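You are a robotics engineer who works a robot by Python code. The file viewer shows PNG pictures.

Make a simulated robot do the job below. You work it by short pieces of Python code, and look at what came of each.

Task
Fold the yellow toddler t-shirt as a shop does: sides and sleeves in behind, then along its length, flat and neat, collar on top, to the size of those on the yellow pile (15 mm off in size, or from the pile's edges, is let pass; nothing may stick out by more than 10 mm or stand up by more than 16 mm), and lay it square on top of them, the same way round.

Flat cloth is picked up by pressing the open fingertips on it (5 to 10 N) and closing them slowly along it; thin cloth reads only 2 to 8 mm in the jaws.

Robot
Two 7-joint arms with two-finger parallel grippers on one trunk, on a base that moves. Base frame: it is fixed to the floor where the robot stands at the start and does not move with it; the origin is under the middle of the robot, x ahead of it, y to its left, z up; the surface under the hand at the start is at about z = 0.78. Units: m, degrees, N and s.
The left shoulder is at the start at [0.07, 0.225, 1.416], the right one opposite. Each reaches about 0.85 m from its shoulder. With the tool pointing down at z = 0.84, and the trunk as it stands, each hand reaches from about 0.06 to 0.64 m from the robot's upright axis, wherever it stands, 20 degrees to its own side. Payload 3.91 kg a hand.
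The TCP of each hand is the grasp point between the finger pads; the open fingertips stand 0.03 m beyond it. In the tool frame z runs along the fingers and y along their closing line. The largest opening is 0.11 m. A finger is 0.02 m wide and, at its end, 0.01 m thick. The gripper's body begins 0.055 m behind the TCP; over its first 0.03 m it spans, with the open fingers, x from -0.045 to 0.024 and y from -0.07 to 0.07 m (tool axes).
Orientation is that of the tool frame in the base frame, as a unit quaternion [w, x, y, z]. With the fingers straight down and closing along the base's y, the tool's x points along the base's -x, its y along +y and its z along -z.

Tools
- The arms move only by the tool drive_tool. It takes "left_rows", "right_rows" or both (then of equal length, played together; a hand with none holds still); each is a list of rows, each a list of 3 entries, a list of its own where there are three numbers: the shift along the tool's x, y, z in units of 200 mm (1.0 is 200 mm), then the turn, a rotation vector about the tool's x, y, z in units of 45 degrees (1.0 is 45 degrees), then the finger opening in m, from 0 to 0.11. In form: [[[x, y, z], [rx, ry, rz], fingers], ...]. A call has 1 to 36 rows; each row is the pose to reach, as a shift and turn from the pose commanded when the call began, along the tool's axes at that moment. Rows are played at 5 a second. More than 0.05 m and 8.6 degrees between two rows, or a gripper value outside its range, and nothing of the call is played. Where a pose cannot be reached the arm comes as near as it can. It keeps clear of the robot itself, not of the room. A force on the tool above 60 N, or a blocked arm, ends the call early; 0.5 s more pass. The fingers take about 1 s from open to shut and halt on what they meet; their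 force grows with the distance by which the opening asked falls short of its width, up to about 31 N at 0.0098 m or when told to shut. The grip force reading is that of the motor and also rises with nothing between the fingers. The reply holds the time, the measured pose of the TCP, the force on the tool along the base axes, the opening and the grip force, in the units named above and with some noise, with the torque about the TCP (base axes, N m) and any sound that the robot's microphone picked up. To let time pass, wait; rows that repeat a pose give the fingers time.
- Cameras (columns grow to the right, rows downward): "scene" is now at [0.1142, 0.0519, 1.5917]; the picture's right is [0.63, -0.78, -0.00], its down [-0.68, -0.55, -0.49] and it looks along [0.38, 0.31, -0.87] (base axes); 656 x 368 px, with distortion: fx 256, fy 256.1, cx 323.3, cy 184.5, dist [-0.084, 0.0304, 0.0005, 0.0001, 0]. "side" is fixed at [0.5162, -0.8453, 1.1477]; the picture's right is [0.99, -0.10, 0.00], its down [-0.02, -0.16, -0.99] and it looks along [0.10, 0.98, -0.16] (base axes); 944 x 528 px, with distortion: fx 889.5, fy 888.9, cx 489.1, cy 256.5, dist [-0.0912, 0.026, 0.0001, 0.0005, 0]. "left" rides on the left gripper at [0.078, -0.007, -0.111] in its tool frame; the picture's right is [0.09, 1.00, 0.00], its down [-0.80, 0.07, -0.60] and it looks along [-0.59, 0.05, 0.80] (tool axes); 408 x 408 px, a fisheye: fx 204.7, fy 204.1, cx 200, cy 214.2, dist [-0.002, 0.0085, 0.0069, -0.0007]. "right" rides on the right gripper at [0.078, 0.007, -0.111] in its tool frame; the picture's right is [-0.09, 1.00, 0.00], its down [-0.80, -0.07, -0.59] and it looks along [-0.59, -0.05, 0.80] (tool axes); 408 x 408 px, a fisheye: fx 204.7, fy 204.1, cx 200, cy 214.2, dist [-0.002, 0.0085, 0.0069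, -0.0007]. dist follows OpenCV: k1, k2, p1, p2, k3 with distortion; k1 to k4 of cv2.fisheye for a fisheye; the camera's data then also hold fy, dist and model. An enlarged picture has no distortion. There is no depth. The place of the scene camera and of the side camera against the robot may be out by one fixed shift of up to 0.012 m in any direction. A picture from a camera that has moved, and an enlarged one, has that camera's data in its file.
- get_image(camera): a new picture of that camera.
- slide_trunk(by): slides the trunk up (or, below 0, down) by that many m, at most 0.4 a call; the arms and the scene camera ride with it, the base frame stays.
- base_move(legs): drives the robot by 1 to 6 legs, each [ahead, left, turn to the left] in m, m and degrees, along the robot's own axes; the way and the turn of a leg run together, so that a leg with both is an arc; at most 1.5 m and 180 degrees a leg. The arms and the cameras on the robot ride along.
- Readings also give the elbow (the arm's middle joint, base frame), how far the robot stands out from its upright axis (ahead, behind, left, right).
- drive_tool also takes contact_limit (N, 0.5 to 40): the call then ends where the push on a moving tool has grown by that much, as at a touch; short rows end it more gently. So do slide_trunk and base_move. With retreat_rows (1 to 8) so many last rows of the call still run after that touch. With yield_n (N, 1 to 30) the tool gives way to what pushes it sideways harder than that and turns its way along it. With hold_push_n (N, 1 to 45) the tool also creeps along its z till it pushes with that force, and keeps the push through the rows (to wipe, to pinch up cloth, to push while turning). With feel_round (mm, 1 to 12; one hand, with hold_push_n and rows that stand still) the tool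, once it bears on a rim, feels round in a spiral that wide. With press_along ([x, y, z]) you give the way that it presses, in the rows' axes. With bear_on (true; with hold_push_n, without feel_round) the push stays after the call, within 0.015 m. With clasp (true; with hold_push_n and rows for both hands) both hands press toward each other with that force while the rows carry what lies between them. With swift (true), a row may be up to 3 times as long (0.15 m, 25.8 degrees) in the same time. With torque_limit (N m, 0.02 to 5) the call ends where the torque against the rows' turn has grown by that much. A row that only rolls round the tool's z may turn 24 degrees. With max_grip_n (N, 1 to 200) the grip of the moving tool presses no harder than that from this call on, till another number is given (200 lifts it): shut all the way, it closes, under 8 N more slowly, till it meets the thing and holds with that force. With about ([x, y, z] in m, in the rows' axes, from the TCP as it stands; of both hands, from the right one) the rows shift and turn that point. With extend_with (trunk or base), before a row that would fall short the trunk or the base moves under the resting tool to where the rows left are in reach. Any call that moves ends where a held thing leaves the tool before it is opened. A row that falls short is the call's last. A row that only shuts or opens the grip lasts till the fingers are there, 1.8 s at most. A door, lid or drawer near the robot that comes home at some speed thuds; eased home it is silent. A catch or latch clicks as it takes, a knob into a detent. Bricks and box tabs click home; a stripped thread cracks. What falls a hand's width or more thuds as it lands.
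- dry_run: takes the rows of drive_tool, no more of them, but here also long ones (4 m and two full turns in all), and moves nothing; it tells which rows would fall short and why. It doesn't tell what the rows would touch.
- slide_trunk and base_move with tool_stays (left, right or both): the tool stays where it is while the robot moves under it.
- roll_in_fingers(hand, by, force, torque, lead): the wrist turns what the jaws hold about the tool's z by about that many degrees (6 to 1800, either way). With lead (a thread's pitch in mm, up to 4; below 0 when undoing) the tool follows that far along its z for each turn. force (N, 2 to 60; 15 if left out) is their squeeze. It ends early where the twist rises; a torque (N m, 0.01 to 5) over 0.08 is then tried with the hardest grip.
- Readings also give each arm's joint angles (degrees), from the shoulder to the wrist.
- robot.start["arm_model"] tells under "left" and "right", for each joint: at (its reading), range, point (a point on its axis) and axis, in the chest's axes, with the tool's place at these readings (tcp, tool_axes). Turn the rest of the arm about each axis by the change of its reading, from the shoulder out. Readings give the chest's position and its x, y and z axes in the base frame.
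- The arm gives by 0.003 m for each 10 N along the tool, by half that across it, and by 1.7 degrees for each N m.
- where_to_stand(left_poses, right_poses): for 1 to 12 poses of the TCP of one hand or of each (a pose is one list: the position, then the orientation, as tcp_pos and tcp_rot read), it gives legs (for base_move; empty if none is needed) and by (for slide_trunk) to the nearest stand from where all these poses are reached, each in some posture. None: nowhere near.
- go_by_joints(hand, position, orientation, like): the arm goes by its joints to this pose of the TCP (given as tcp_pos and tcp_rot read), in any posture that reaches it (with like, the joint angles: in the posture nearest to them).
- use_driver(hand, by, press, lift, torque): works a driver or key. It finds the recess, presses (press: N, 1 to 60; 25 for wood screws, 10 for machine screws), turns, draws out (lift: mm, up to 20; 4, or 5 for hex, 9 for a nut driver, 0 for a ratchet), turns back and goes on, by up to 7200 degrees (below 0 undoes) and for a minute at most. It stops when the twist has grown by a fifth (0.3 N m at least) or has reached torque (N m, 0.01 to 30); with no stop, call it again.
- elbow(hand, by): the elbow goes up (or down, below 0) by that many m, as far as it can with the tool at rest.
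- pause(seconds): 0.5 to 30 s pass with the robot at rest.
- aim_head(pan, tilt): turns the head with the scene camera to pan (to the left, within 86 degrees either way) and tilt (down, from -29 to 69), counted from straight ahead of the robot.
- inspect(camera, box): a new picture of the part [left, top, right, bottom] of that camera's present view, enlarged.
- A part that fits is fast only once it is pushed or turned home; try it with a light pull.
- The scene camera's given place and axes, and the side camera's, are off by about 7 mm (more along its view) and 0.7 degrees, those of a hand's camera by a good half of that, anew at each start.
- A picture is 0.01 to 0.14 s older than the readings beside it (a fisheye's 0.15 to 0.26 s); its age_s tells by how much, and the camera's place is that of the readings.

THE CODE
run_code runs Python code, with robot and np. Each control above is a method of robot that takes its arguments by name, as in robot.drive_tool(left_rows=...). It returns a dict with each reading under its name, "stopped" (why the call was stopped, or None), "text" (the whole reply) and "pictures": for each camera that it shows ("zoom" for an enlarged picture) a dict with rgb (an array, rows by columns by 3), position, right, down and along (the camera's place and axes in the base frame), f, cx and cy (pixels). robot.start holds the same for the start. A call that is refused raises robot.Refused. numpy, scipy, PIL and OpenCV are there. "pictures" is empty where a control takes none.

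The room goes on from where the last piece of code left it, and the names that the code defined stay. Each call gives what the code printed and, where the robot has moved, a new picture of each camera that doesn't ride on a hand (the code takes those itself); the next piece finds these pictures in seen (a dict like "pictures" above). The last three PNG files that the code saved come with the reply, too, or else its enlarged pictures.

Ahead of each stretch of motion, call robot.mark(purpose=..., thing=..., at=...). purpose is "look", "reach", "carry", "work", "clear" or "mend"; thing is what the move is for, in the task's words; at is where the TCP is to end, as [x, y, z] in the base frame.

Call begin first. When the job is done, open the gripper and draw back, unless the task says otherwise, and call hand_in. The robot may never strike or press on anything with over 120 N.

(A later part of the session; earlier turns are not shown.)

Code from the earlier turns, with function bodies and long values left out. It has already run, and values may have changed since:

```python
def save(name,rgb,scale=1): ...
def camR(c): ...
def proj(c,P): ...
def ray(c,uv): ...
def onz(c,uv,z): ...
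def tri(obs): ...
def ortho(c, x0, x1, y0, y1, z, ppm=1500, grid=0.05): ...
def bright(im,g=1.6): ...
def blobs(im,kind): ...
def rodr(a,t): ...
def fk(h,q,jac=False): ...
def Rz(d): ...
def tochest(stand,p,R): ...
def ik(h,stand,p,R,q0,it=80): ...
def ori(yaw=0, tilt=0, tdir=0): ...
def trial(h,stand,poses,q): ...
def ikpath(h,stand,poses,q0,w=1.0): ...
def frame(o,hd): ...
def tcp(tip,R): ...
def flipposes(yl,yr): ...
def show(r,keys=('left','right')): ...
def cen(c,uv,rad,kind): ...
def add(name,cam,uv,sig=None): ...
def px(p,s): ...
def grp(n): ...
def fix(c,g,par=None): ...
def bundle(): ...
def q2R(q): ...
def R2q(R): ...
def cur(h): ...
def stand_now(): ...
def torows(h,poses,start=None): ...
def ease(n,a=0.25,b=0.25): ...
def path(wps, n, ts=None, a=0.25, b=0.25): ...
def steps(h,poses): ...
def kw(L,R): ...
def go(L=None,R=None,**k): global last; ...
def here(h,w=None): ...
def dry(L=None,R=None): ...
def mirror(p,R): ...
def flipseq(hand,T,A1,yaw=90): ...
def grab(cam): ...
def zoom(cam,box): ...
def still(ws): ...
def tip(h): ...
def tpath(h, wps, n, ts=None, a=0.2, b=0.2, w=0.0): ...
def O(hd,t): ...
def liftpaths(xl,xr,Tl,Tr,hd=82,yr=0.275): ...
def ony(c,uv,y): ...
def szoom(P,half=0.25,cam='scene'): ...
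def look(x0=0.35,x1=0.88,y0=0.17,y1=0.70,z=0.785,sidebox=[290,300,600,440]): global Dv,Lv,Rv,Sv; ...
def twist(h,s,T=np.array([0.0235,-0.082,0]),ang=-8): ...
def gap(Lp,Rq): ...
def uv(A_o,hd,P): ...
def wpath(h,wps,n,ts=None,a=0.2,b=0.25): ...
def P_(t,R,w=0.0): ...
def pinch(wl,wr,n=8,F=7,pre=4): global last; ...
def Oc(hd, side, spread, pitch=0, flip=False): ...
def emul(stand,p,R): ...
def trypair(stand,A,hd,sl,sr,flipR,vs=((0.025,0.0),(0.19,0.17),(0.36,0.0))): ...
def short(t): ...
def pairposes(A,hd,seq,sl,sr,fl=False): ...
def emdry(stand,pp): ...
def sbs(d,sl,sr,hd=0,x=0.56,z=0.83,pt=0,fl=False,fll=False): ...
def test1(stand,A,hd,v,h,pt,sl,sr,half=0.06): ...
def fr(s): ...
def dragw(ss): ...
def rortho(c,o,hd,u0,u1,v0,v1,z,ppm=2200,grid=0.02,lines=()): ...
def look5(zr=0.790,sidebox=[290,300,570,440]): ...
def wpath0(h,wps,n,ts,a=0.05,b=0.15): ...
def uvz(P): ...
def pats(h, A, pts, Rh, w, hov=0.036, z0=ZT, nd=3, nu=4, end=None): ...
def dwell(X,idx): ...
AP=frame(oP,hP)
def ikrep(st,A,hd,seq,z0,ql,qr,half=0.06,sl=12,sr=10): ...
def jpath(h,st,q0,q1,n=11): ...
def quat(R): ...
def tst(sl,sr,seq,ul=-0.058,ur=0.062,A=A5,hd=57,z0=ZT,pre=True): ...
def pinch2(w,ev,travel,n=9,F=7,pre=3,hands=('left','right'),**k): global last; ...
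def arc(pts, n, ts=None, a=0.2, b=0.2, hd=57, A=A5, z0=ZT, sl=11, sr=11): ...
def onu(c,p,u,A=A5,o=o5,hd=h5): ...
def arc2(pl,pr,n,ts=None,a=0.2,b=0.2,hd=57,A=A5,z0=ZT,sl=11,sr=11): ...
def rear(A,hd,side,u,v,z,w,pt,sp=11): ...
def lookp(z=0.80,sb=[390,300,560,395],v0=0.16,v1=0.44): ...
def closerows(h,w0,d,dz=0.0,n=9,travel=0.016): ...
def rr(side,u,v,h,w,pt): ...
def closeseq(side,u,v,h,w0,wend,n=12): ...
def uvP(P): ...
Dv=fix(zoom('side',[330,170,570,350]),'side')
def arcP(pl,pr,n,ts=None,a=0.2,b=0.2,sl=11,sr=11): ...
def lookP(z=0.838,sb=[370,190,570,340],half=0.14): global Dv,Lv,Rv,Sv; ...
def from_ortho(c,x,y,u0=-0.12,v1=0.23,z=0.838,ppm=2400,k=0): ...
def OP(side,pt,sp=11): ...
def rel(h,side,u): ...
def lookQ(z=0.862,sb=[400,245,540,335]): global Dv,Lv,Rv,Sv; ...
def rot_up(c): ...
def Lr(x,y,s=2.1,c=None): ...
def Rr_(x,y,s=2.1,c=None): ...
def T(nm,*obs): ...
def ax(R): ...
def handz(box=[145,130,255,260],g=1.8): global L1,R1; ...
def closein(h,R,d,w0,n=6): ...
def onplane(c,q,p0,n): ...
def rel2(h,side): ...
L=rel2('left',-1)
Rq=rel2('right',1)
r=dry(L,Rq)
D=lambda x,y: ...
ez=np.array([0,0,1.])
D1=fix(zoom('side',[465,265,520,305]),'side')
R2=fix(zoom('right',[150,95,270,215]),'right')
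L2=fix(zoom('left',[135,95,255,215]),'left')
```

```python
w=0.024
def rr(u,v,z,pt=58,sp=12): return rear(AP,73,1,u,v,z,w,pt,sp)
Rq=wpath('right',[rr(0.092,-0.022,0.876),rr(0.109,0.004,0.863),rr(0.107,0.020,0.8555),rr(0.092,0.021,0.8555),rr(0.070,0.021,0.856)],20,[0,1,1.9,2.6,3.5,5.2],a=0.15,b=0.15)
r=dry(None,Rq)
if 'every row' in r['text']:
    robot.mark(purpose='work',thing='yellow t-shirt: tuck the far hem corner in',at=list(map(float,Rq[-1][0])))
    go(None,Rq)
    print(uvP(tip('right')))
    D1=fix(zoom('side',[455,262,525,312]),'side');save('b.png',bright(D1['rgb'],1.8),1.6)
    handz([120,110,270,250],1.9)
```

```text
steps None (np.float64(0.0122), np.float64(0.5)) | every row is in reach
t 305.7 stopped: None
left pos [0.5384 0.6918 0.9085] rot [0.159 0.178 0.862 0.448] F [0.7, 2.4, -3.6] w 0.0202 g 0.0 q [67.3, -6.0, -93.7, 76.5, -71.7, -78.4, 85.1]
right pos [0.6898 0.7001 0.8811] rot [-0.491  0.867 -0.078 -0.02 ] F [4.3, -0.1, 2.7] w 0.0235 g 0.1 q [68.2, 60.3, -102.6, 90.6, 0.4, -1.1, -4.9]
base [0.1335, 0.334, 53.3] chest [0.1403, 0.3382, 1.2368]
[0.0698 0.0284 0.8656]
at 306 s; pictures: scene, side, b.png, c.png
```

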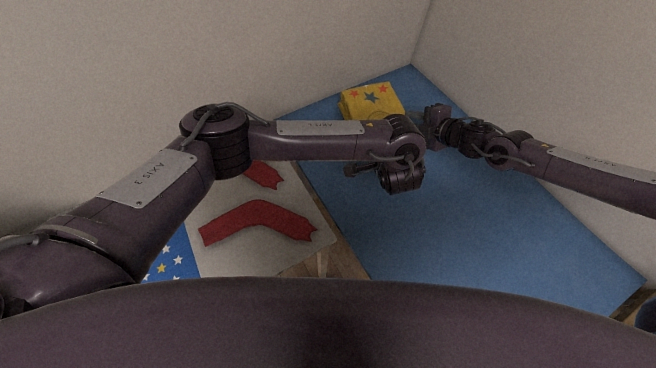

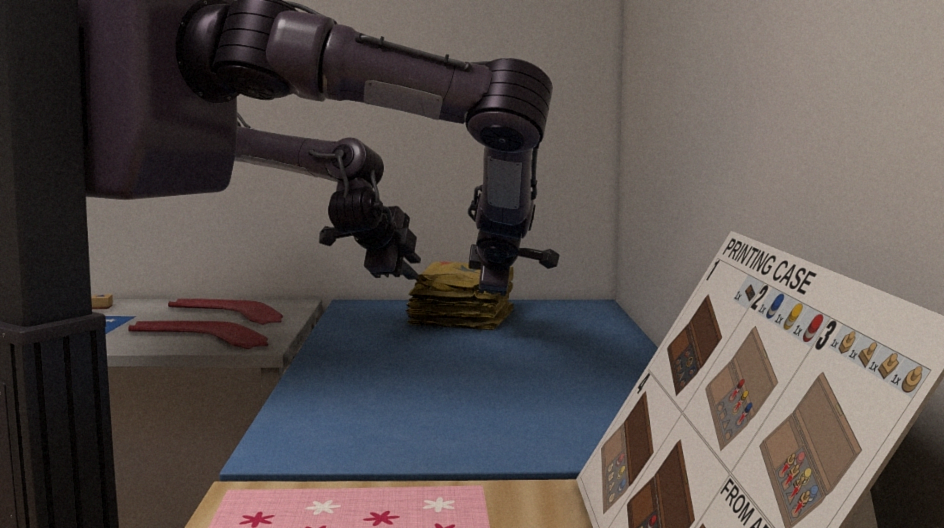

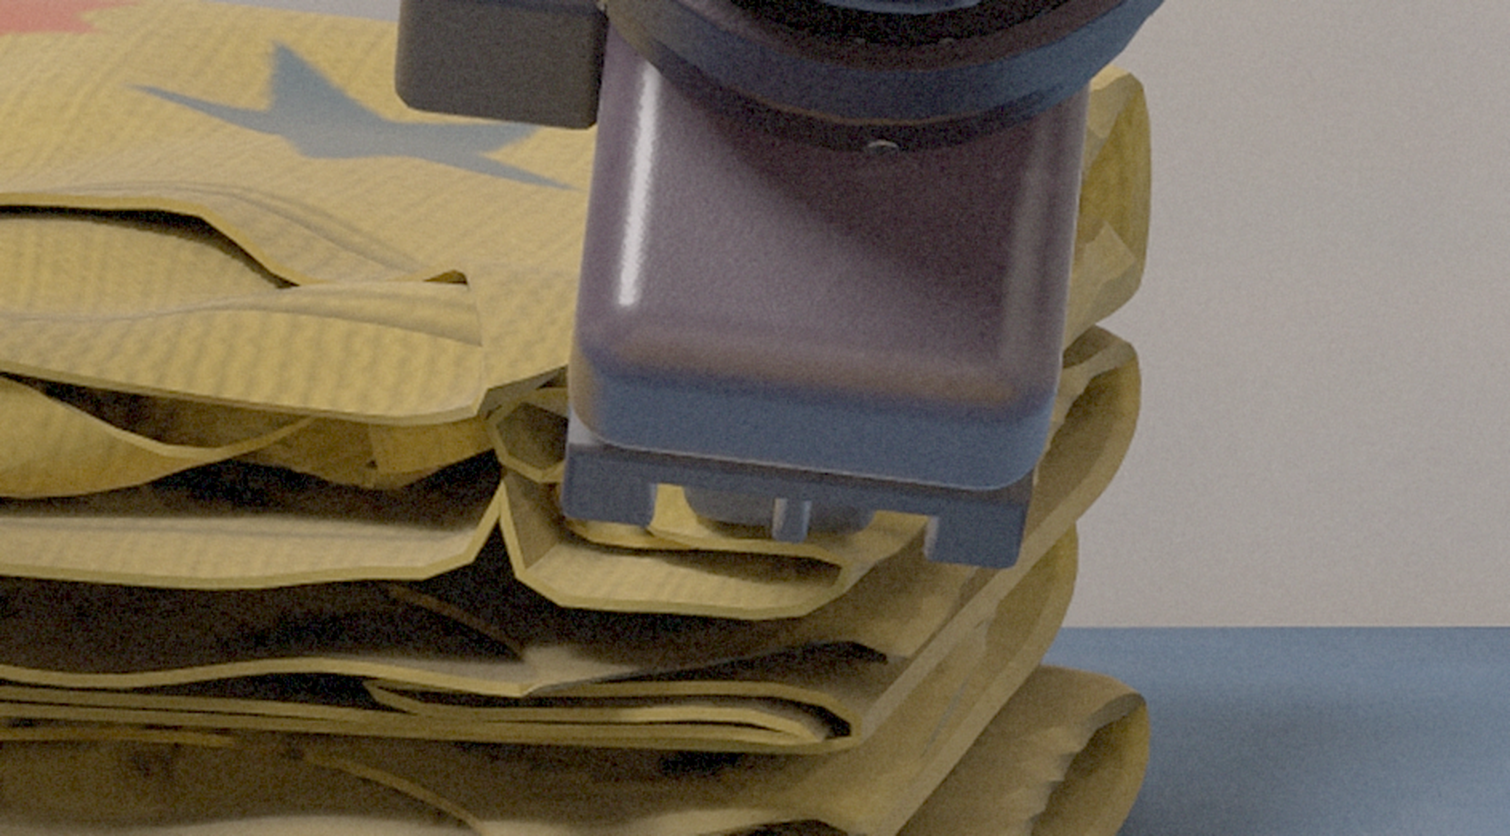

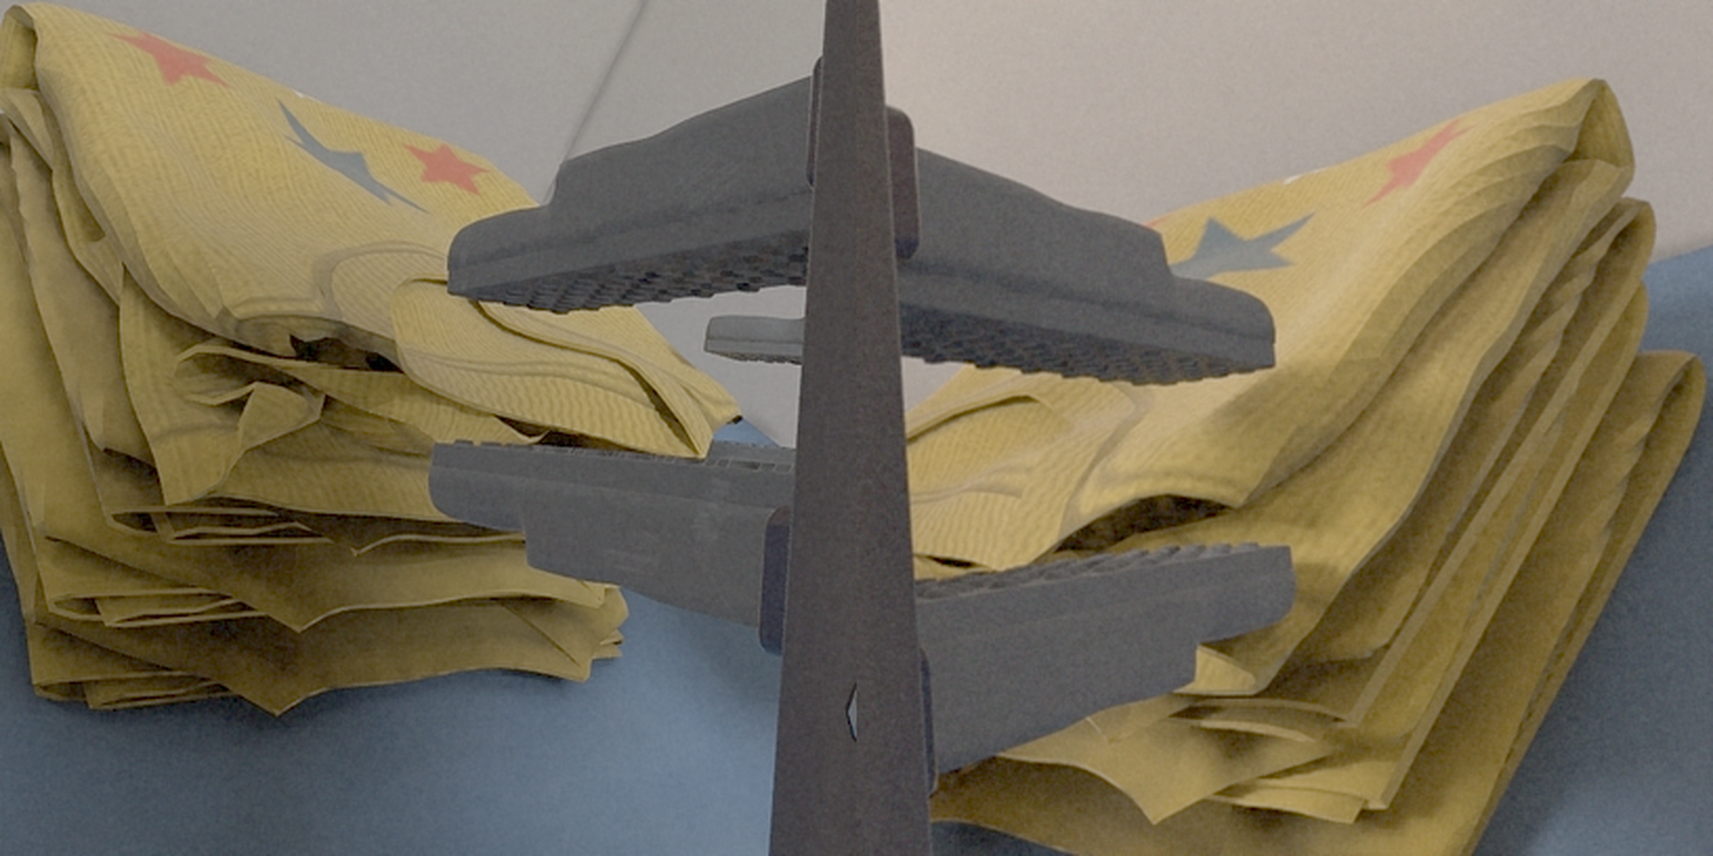

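```python
T('far hem corner',(D1,px((843,567),1.6)),Rr_(1252,690))
T('pile hem corner',(D1,px((855,738),1.6)),Rr_(1390,805))
T('far shoulder',Lr(740,417),Rr_(1243,503))
T('far neck tip',(D1,px((478,415),1.6)),Rr_(1015,568),Lr(703,453))
for q in[(1290,680),(1340,590),(1400,510),(1450,420),(1470,370),(1520,300),(1560,230)]:
    print(q,[uvP(onplane(*Rr_(*q),ez*z,ez))[:2].tolist() for z in(0.843,0.848,0.853)])
```

```text
far hem corner [0.0777 0.0035 0.845 ] [0.0012 0.0012]
pile hem corner [0.0818 0.0089 0.823 ] [0.0057 0.0057]
far shoulder [0.0771 0.019  0.8641] [0.0005 0.0005]
far neck tip [0.0404 0.0021 0.8628] [0.003  0.0027 0.0022]
(1290, 680) [[0.0819, 0.0071], [0.0873, 0.002], [0.0926, -0.0031]]
(1340, 590) [[0.0796, 0.0263], [0.0851, 0.02], [0.0906, 0.0136]]
(1400, 510) [[0.08, 0.0466], [0.0854, 0.039], [0.0909, 0.0313]]
(1450, 420) [[0.0769, 0.0745], [0.0826, 0.065], [0.0883, 0.0556]]
(1470, 370) [[0.0732, 0.0935], [0.0791, 0.0829], [0.085, 0.0722]]
(1520, 300) [[0.0724, 0.1234], [0.0784, 0.1108], [0.0844, 0.0983]]
(1560, 230) [[0.0687, 0.1614], [0.0749, 0.1463], [0.0811, 0.1313]]
at 306 s; pictures: none, as the robot has not moved
```

```python
w=0.024
def ll(u,v,z,pt=64,sp=12,w=0.0202): return rear(AP,73,-1,u,v,z,w,pt,sp)
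Rq=wpath('right',[rr(0.0655,0.021,0.8545),rr(0.065,0.021,0.8535),rr(0.065,0.021,0.8535),rr(0.065,0.0135,0.8625),rr(0.066,-0.004,0.876,56),rr(0.068,-0.016,0.897,52)],20,[0,1,1.5,2.3,3.4,4.3,5.3],a=0.1,b=0.15)
L=wpath('left',[ll(-0.058,0.0,0.900,60),ll(-0.056,0.036,0.890),ll(-0.056,0.042,0.862),ll(-0.056,0.042,0.8605),ll(-0.056,0.042,0.8605),ll(-0.056,0.040,0.880,62),ll(-0.057,0.042,0.902,54)],20,[0,0.8,1.6,2.8,3.1,3.7,4.5,5.3],a=0.1,b=0.15)
r=dry(L,Rq)
if 'every row' in r['text']:
    robot.mark(purpose='work',thing='yellow t-shirt: press the tucked corner and the near shoulder flat',at=list(map(float,L[-1][0])))
    go(L,Rq)
    print(uvP(tip('left')),uvP(tip('right')))
    lookQ(0.868);handz([100,95,290,260],1.9)
```

```text
steps (np.float64(0.0161), np.float64(2.8)) (np.float64(0.0079), np.float64(1.2)) | every row is in reach
t 310.1 stopped: None
left pos [0.5623 0.7599 0.9272] rot [0.159 0.178 0.868 0.436] F [2.1, 1.4, -4.2] w 0.0202 g 0.1 q [78.6, -3.2, -100.5, 72.7, -60.8, -62.2, 78.9]
right pos [0.6774 0.6661 0.9249] rot [-0.445  0.891 -0.087 -0.028] F [2.8, -2.5, -0.5] w 0.0235 g 0.0 q [74.5, 69.2, -100.1, 102.4, -13.7, -4.0, -1.3]
base [0.1335, 0.334, 53.3] chest [0.1403, 0.3383, 1.2367]
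[-0.0571  0.0473  0.9101] [ 0.068  -0.0095  0.9068]
at 310 s; pictures: scene, side, b.png, a.png, c.png
```

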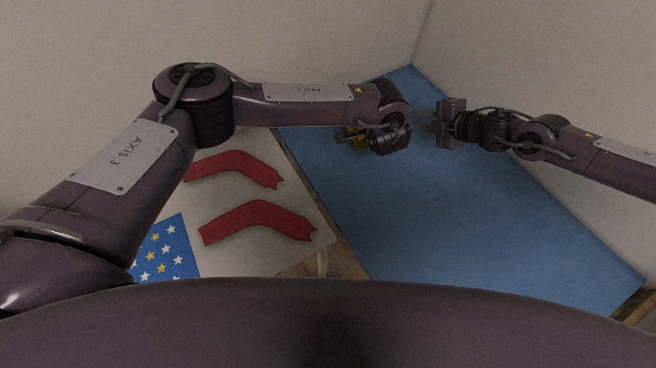

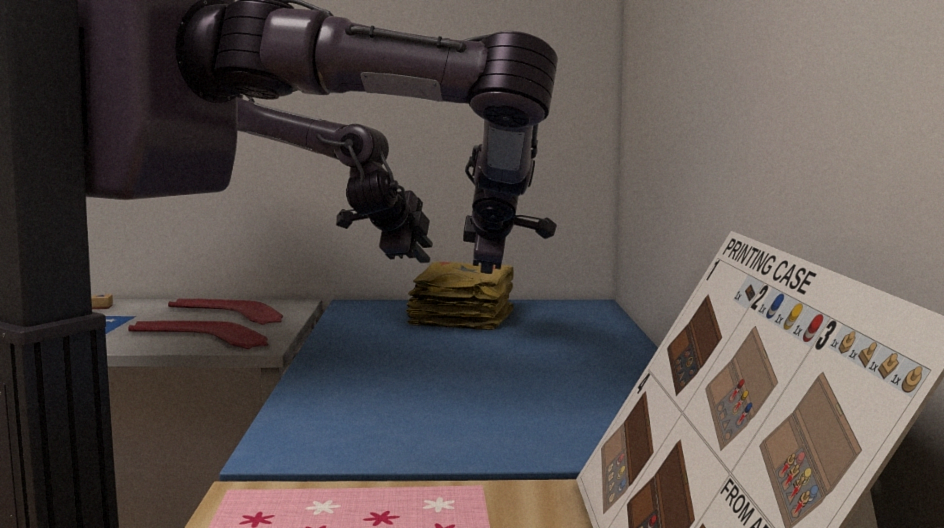

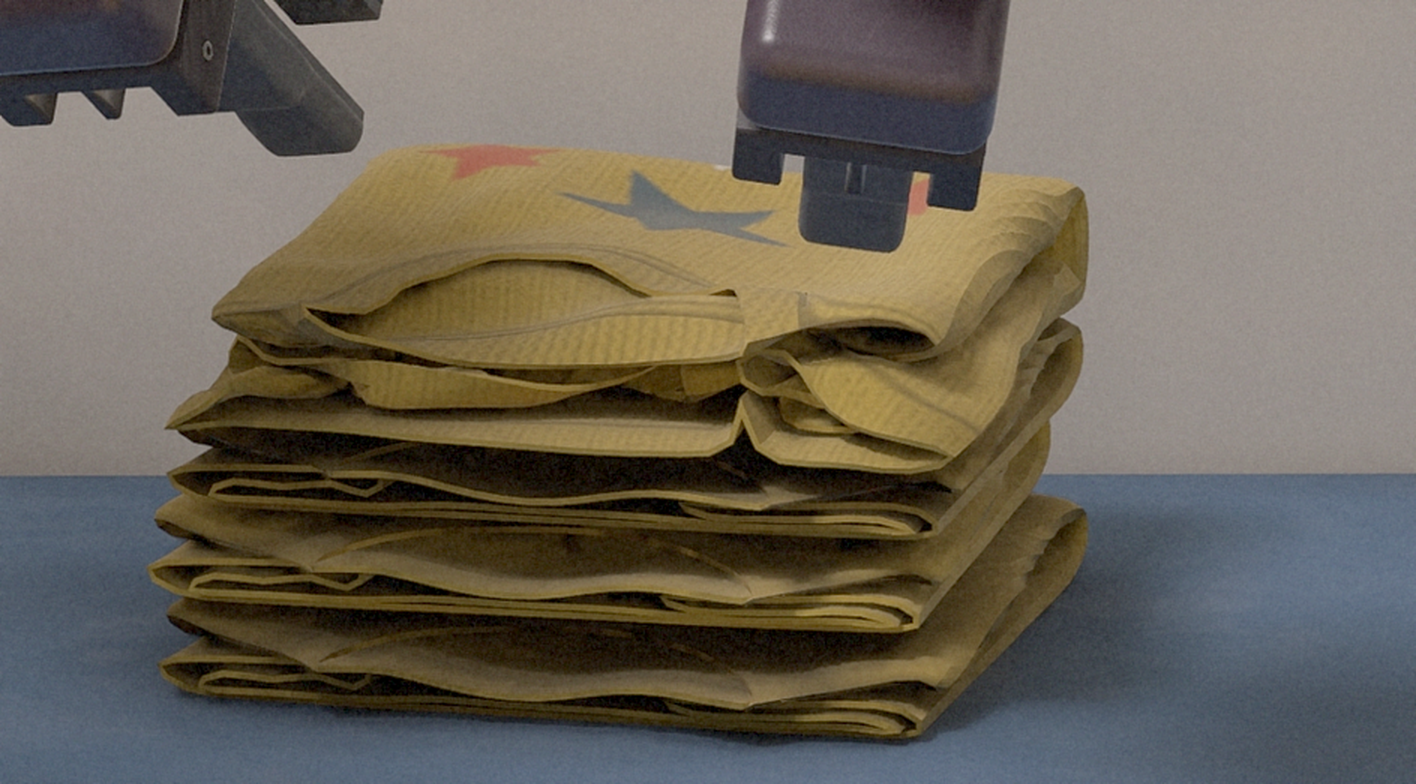

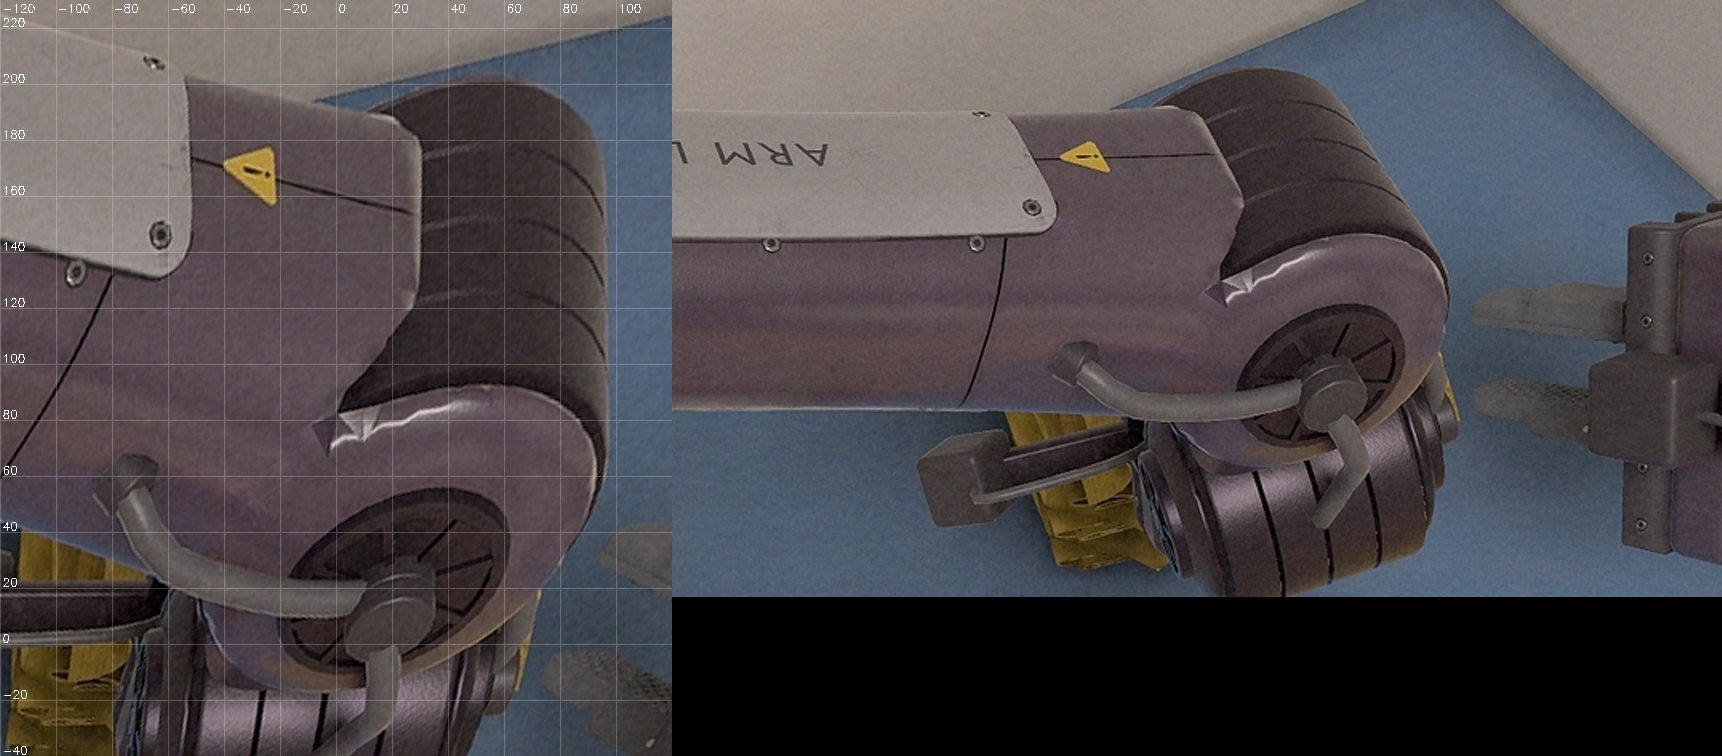

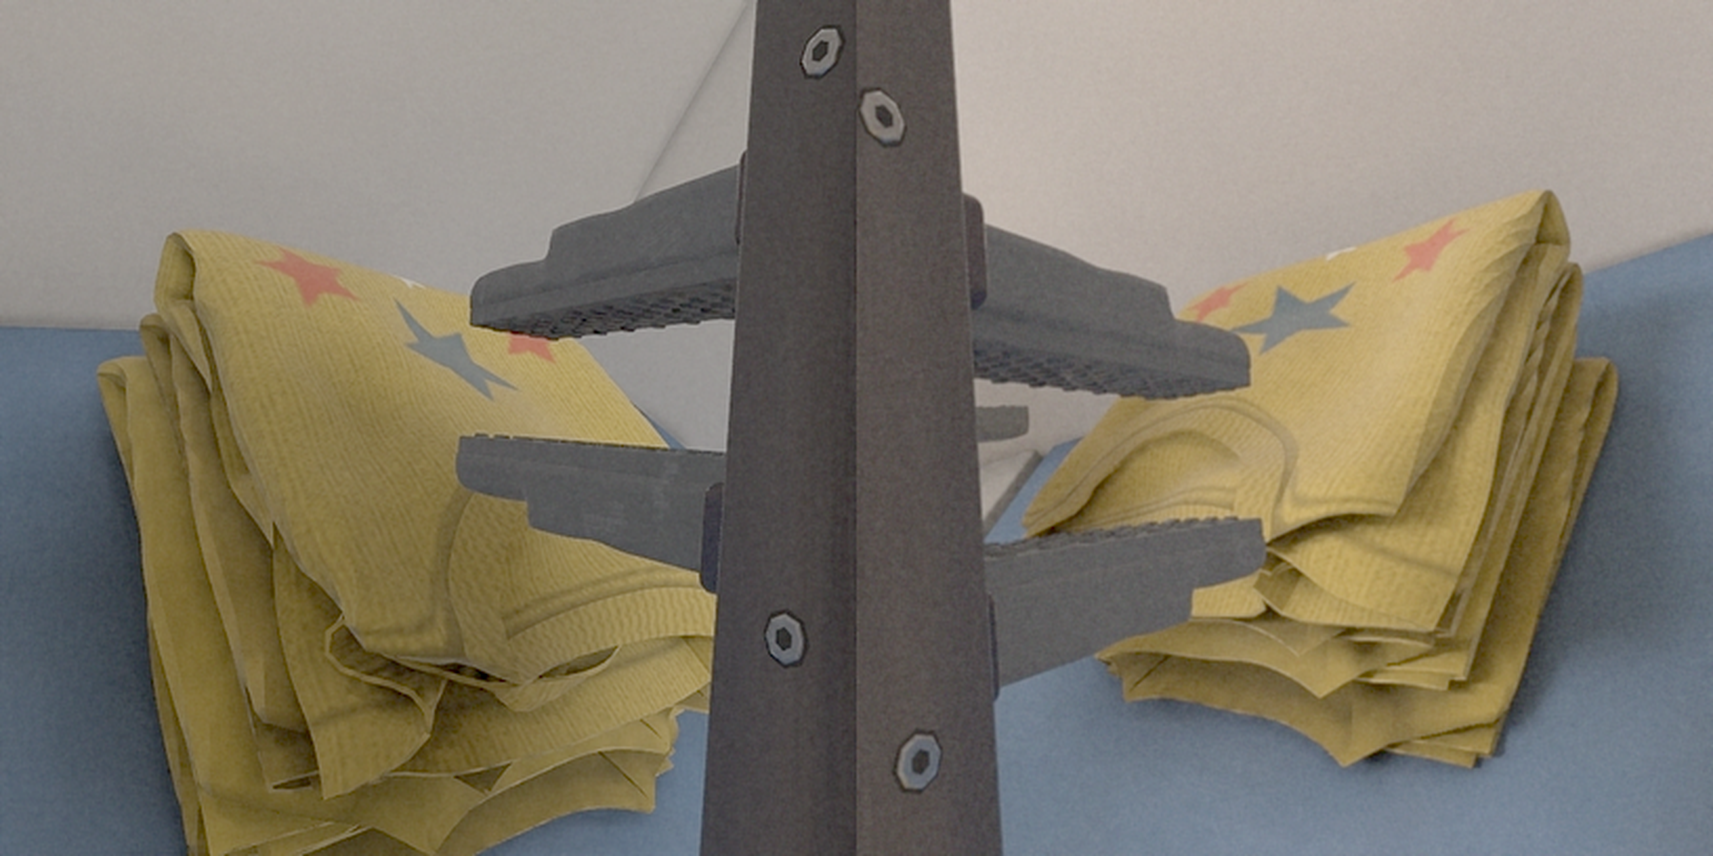

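```python
T('near neck tip',D(303,309),Lr(520,683))
T('near shoulder',D(213,315),Lr(365,652))
T('far neck tip',D(745,355),Rr_(1268,543))
T('far shoulder',D(940,348),Rr_(1397,512))
T('far hem corner',D(950,460),Rr_(1435,628))
T('near hem corner',D(166,428),Lr(325,796))
T('near curl',D(235,342),Lr(340,618))
T('red near',Lr(308,277),D(490,157),Rr_(1218,301))
T('red far',Lr(532,345),Rr_(1430,250))
T('blue',Lr(450,352),Rr_(1297,318),D(670,213))
T('near fold top',Lr(176,233),D(385,150))
T('far fold top',Rr_(1548,191),D(1083,190))
T('front neck',D(540,258),Rr_(1170,432))
for q in[(1450,600),(1480,520),(1495,450),(1503,385),(1530,320),(1560,255)]:
    print(q,[uvP(onplane(*Rr_(*q),ez*z,ez))[:2].tolist() for z in(0.843,0.848,0.853)])
for q in[(325,796),(290,680),(275,590),(273,520),(235,480),(190,370),(155,300)]:
    print(q,[uvP(onplane(*Lr(*q),ez*z,ez))[:2].tolist() for z in(0.843,0.848,0.853)])
for q in[(365,652),(300,570),(250,470),(195,310),(176,233)]:
    print('chest',q,[uvP(onplane(*Lr(*q),ez*z,ez))[:2].tolist() for z in(0.86,0.865,0.87)])
```

```text
near neck tip [-0.054   0.005   0.8684] [0.0001 0.0001]
near shoulder [-0.0782  0.0222  0.8632] [0. 0.]
far neck tip [0.0378 0.0175 0.8581] [0.0025 0.0025]
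far shoulder [0.0761 0.0229 0.8617] [0.0004 0.0004]
far hem corner [0.0821 0.0061 0.8415] [0.0013 0.0013]
near hem corner [-0.0838  0.0079  0.8421] [0.0007 0.0007]
near curl [-0.0763  0.0355  0.8561] [0.0013 0.0013]
red near [-0.0492  0.1535  0.8764] [0.0008 0.002  0.0016]
red far [0.0484 0.1507 0.8708] [0.0011 0.0011]
blue [-0.0027  0.133   0.8687] [0.0012 0.0026 0.0027]
near fold top [-0.0808  0.1718  0.8737] [0.0012 0.0012]
far fold top [0.0796 0.1794 0.8696] [0.0006 0.0006]
front neck [-0.0167  0.0591  0.8706] [0.0007 0.0007]
(1450, 600) [[0.0854, 0.0131], [0.0884, 0.0085], [0.0914, 0.004]]
(1480, 520) [[0.085, 0.0402], [0.088, 0.0346], [0.0911, 0.029]]
(1495, 450) [[0.0816, 0.0687], [0.0848, 0.062], [0.0879, 0.0553]]
(1503, 385) [[0.0761, 0.1011], [0.0794, 0.0932], [0.0828, 0.0853]]
(1530, 320) [[0.0756, 0.1388], [0.079, 0.1294], [0.0824, 0.12]]
(1560, 255) [[0.0762, 0.1835], [0.0796, 0.1724], [0.083, 0.1613]]
(325, 796) [[-0.0836, 0.0079], [-0.0864, 0.0054], [-0.0893, 0.0029]]
(290, 680) [[-0.0817, 0.0334], [-0.0846, 0.0299], [-0.0875, 0.0264]]
(275, 590) [[-0.0772, 0.0574], [-0.0803, 0.0529], [-0.0834, 0.0485]]
(273, 520) [[-0.0707, 0.08], [-0.074, 0.0747], [-0.0774, 0.0694]]
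(235, 480) [[-0.0758, 0.0951], [-0.0789, 0.0892], [-0.0821, 0.0834]]
(190, 370) [[-0.0752, 0.1444], [-0.0784, 0.1366], [-0.0816, 0.1288]]
(155, 300) [[-0.0768, 0.1835], [-0.0799, 0.1742], [-0.083, 0.1649]]
chest (365, 652) [[-0.0758, 0.0246], [-0.0794, 0.021], [-0.0831, 0.0174]]
chest (300, 570) [[-0.0812, 0.047], [-0.0846, 0.0424], [-0.088, 0.0378]]
chest (250, 470) [[-0.0822, 0.0787], [-0.0856, 0.0727], [-0.0889, 0.0666]]
chest (195, 310) [[-0.0774, 0.15], [-0.081, 0.1407], [-0.0846, 0.1315]]
chest (176, 233) [[-0.0716, 0.2008], [-0.0754, 0.1893], [-0.0792, 0.1778]]
at 310 s; pictures: none, as the robot has not moved
```

```python
w=0.0235
L=wpath('left',[ll(-0.058,0.115,0.905,44),ll(-0.058,0.163,0.893,38),ll(-0.058,0.168,0.863,38),ll(-0.058,0.168,0.8605,38),ll(-0.058,0.168,0.8605,38),ll(-0.058,0.166,0.882,38),ll(-0.052,0.160,0.900,38)],22,[0,1.3,2.4,3.7,4.0,4.6,5.4,6.1],a=0.12,b=0.15)
Rq=wpath('right',[rr(0.064,0.09,0.905,44),rr(0.062,0.162,0.893,38),rr(0.062,0.168,0.863,38),rr(0.062,0.168,0.8605,38),rr(0.062,0.168,0.8605,38),rr(0.062,0.166,0.882,38),rr(0.070,0.160,0.900,38)],22,[0,1.3,2.4,3.7,4.0,4.6,5.4,6.1],a=0.12,b=0.15)
r=dry(L,Rq)
if 'every row' in r['text']:
    robot.mark(purpose='work',thing='yellow t-shirt: press the fold flat',at=list(map(float,L[-1][0])))
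    go(L,Rq)
    print(uvP(tip('left')),uvP(tip('right')))
    lookQ(0.866)
```

```text
steps (np.float64(0.0191), np.float64(2.5)) (np.float64(0.0269), np.float64(1.9)) | every row is in reach
t 315.6 stopped: None
left pos [0.6039 0.8791 0.9288] rot [0.147 0.173 0.925 0.304] F [-0.2, 1.9, -2.4] w 0.0202 g 0.1 q [81.8, -6.3, -96.6, 41.2, -50.6, -29.3, 55.2]
right pos [0.7326 0.8422 0.9299] rot [-0.335  0.935 -0.103 -0.05 ] F [3.0, -2.4, 0.6] w 0.0235 g 0.1 q [83.3, 25.4, -99.8, 44.4, -37.6, 15.3, 3.2]
base [0.1335, 0.334, 53.3] chest [0.1405, 0.3403, 1.238]
[-0.052   0.1676  0.9056] [0.0692 0.17   0.9068]
at 316 s; pictures: scene, side, b.png, c.png, a.png
```

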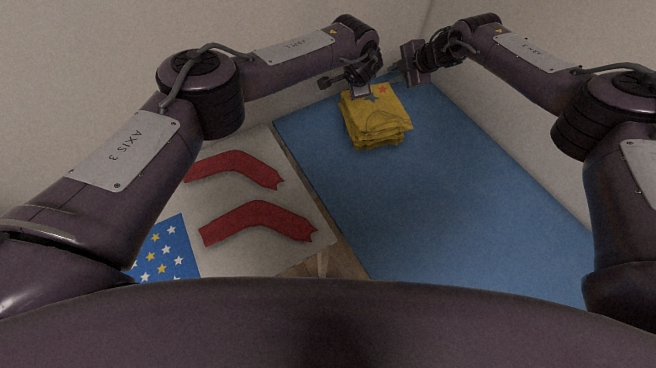

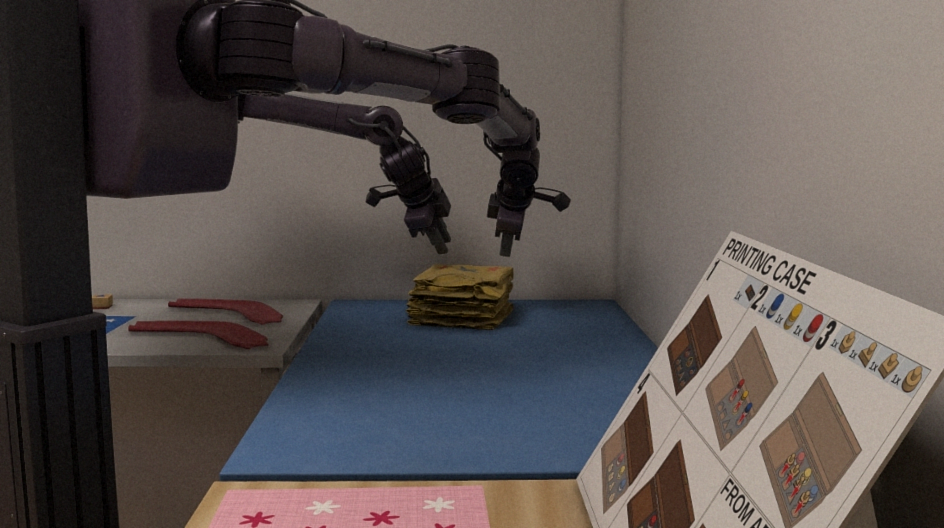

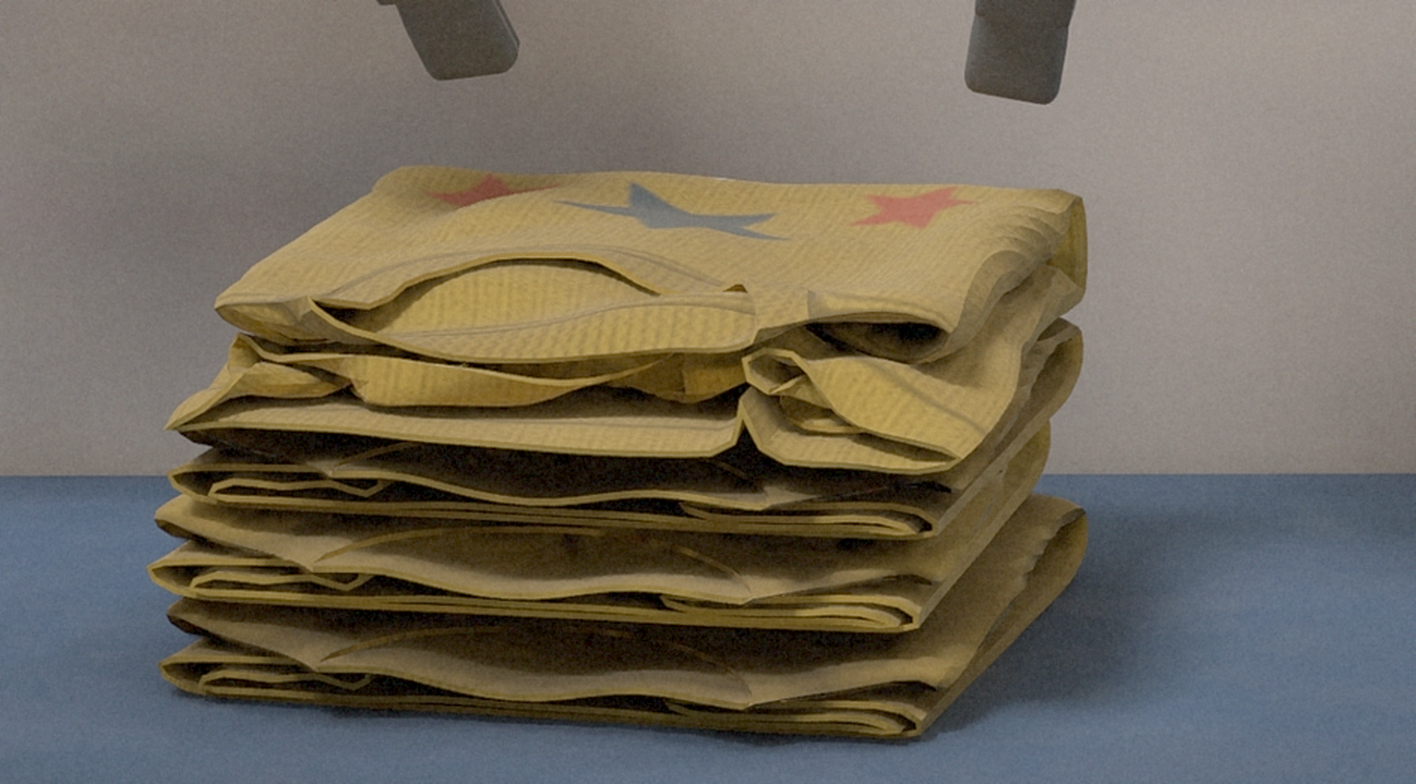

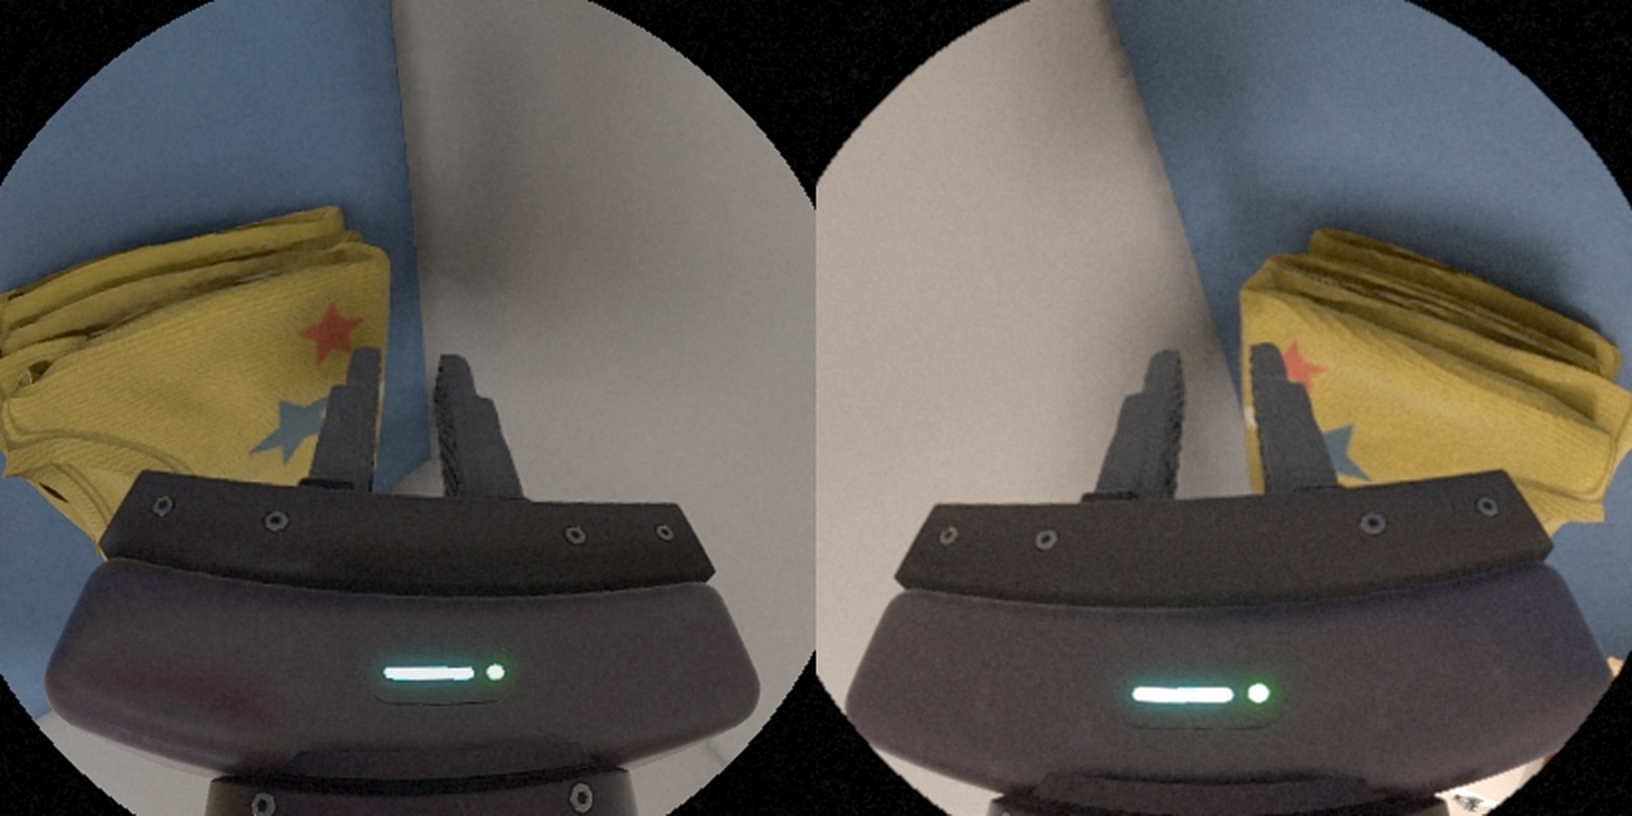

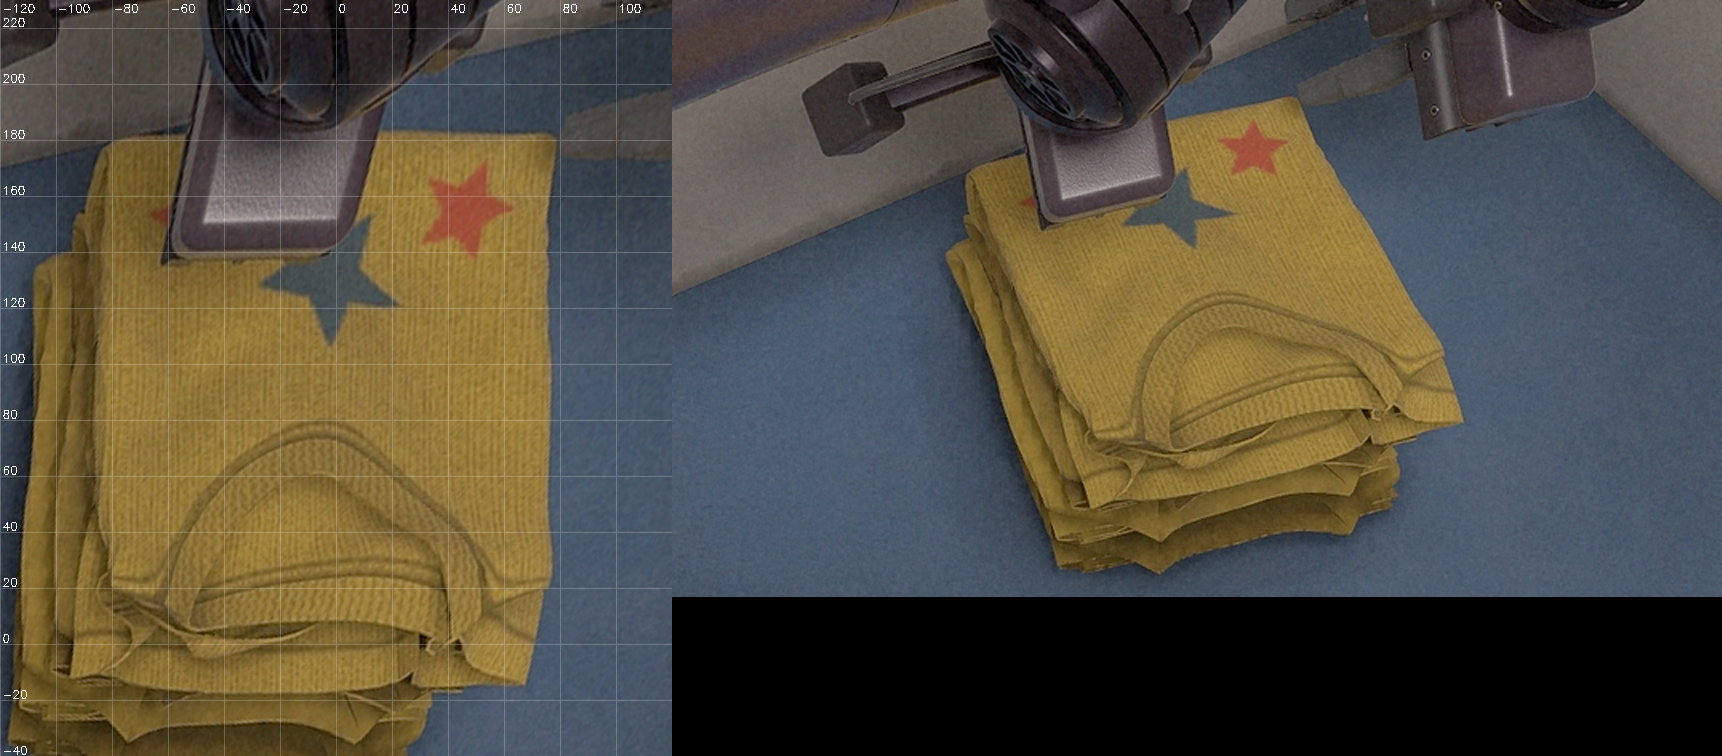

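```python
L1=fix(zoom('left',[0,80,215,295]),'left');R1=fix(zoom('right',[195,90,407,302]),'right')
print(L1['rgb'].shape,R1['rgb'].shape)
save('c.png',bright(np.hstack([np.rot90(L1['rgb'],1),np.rot90(R1['rgb'],-1)]),1.8),2.1)
S1=fix(zoom('scene',[332,78,420,156]),'scene');print(S1['rgb'].shape);save('a.png',bright(S1['rgb'],1.5),2.8)
```

```text
(408, 408, 3) (408, 408, 3)
(373, 656, 3)
at 316 s; pictures: c.png, a.png
```

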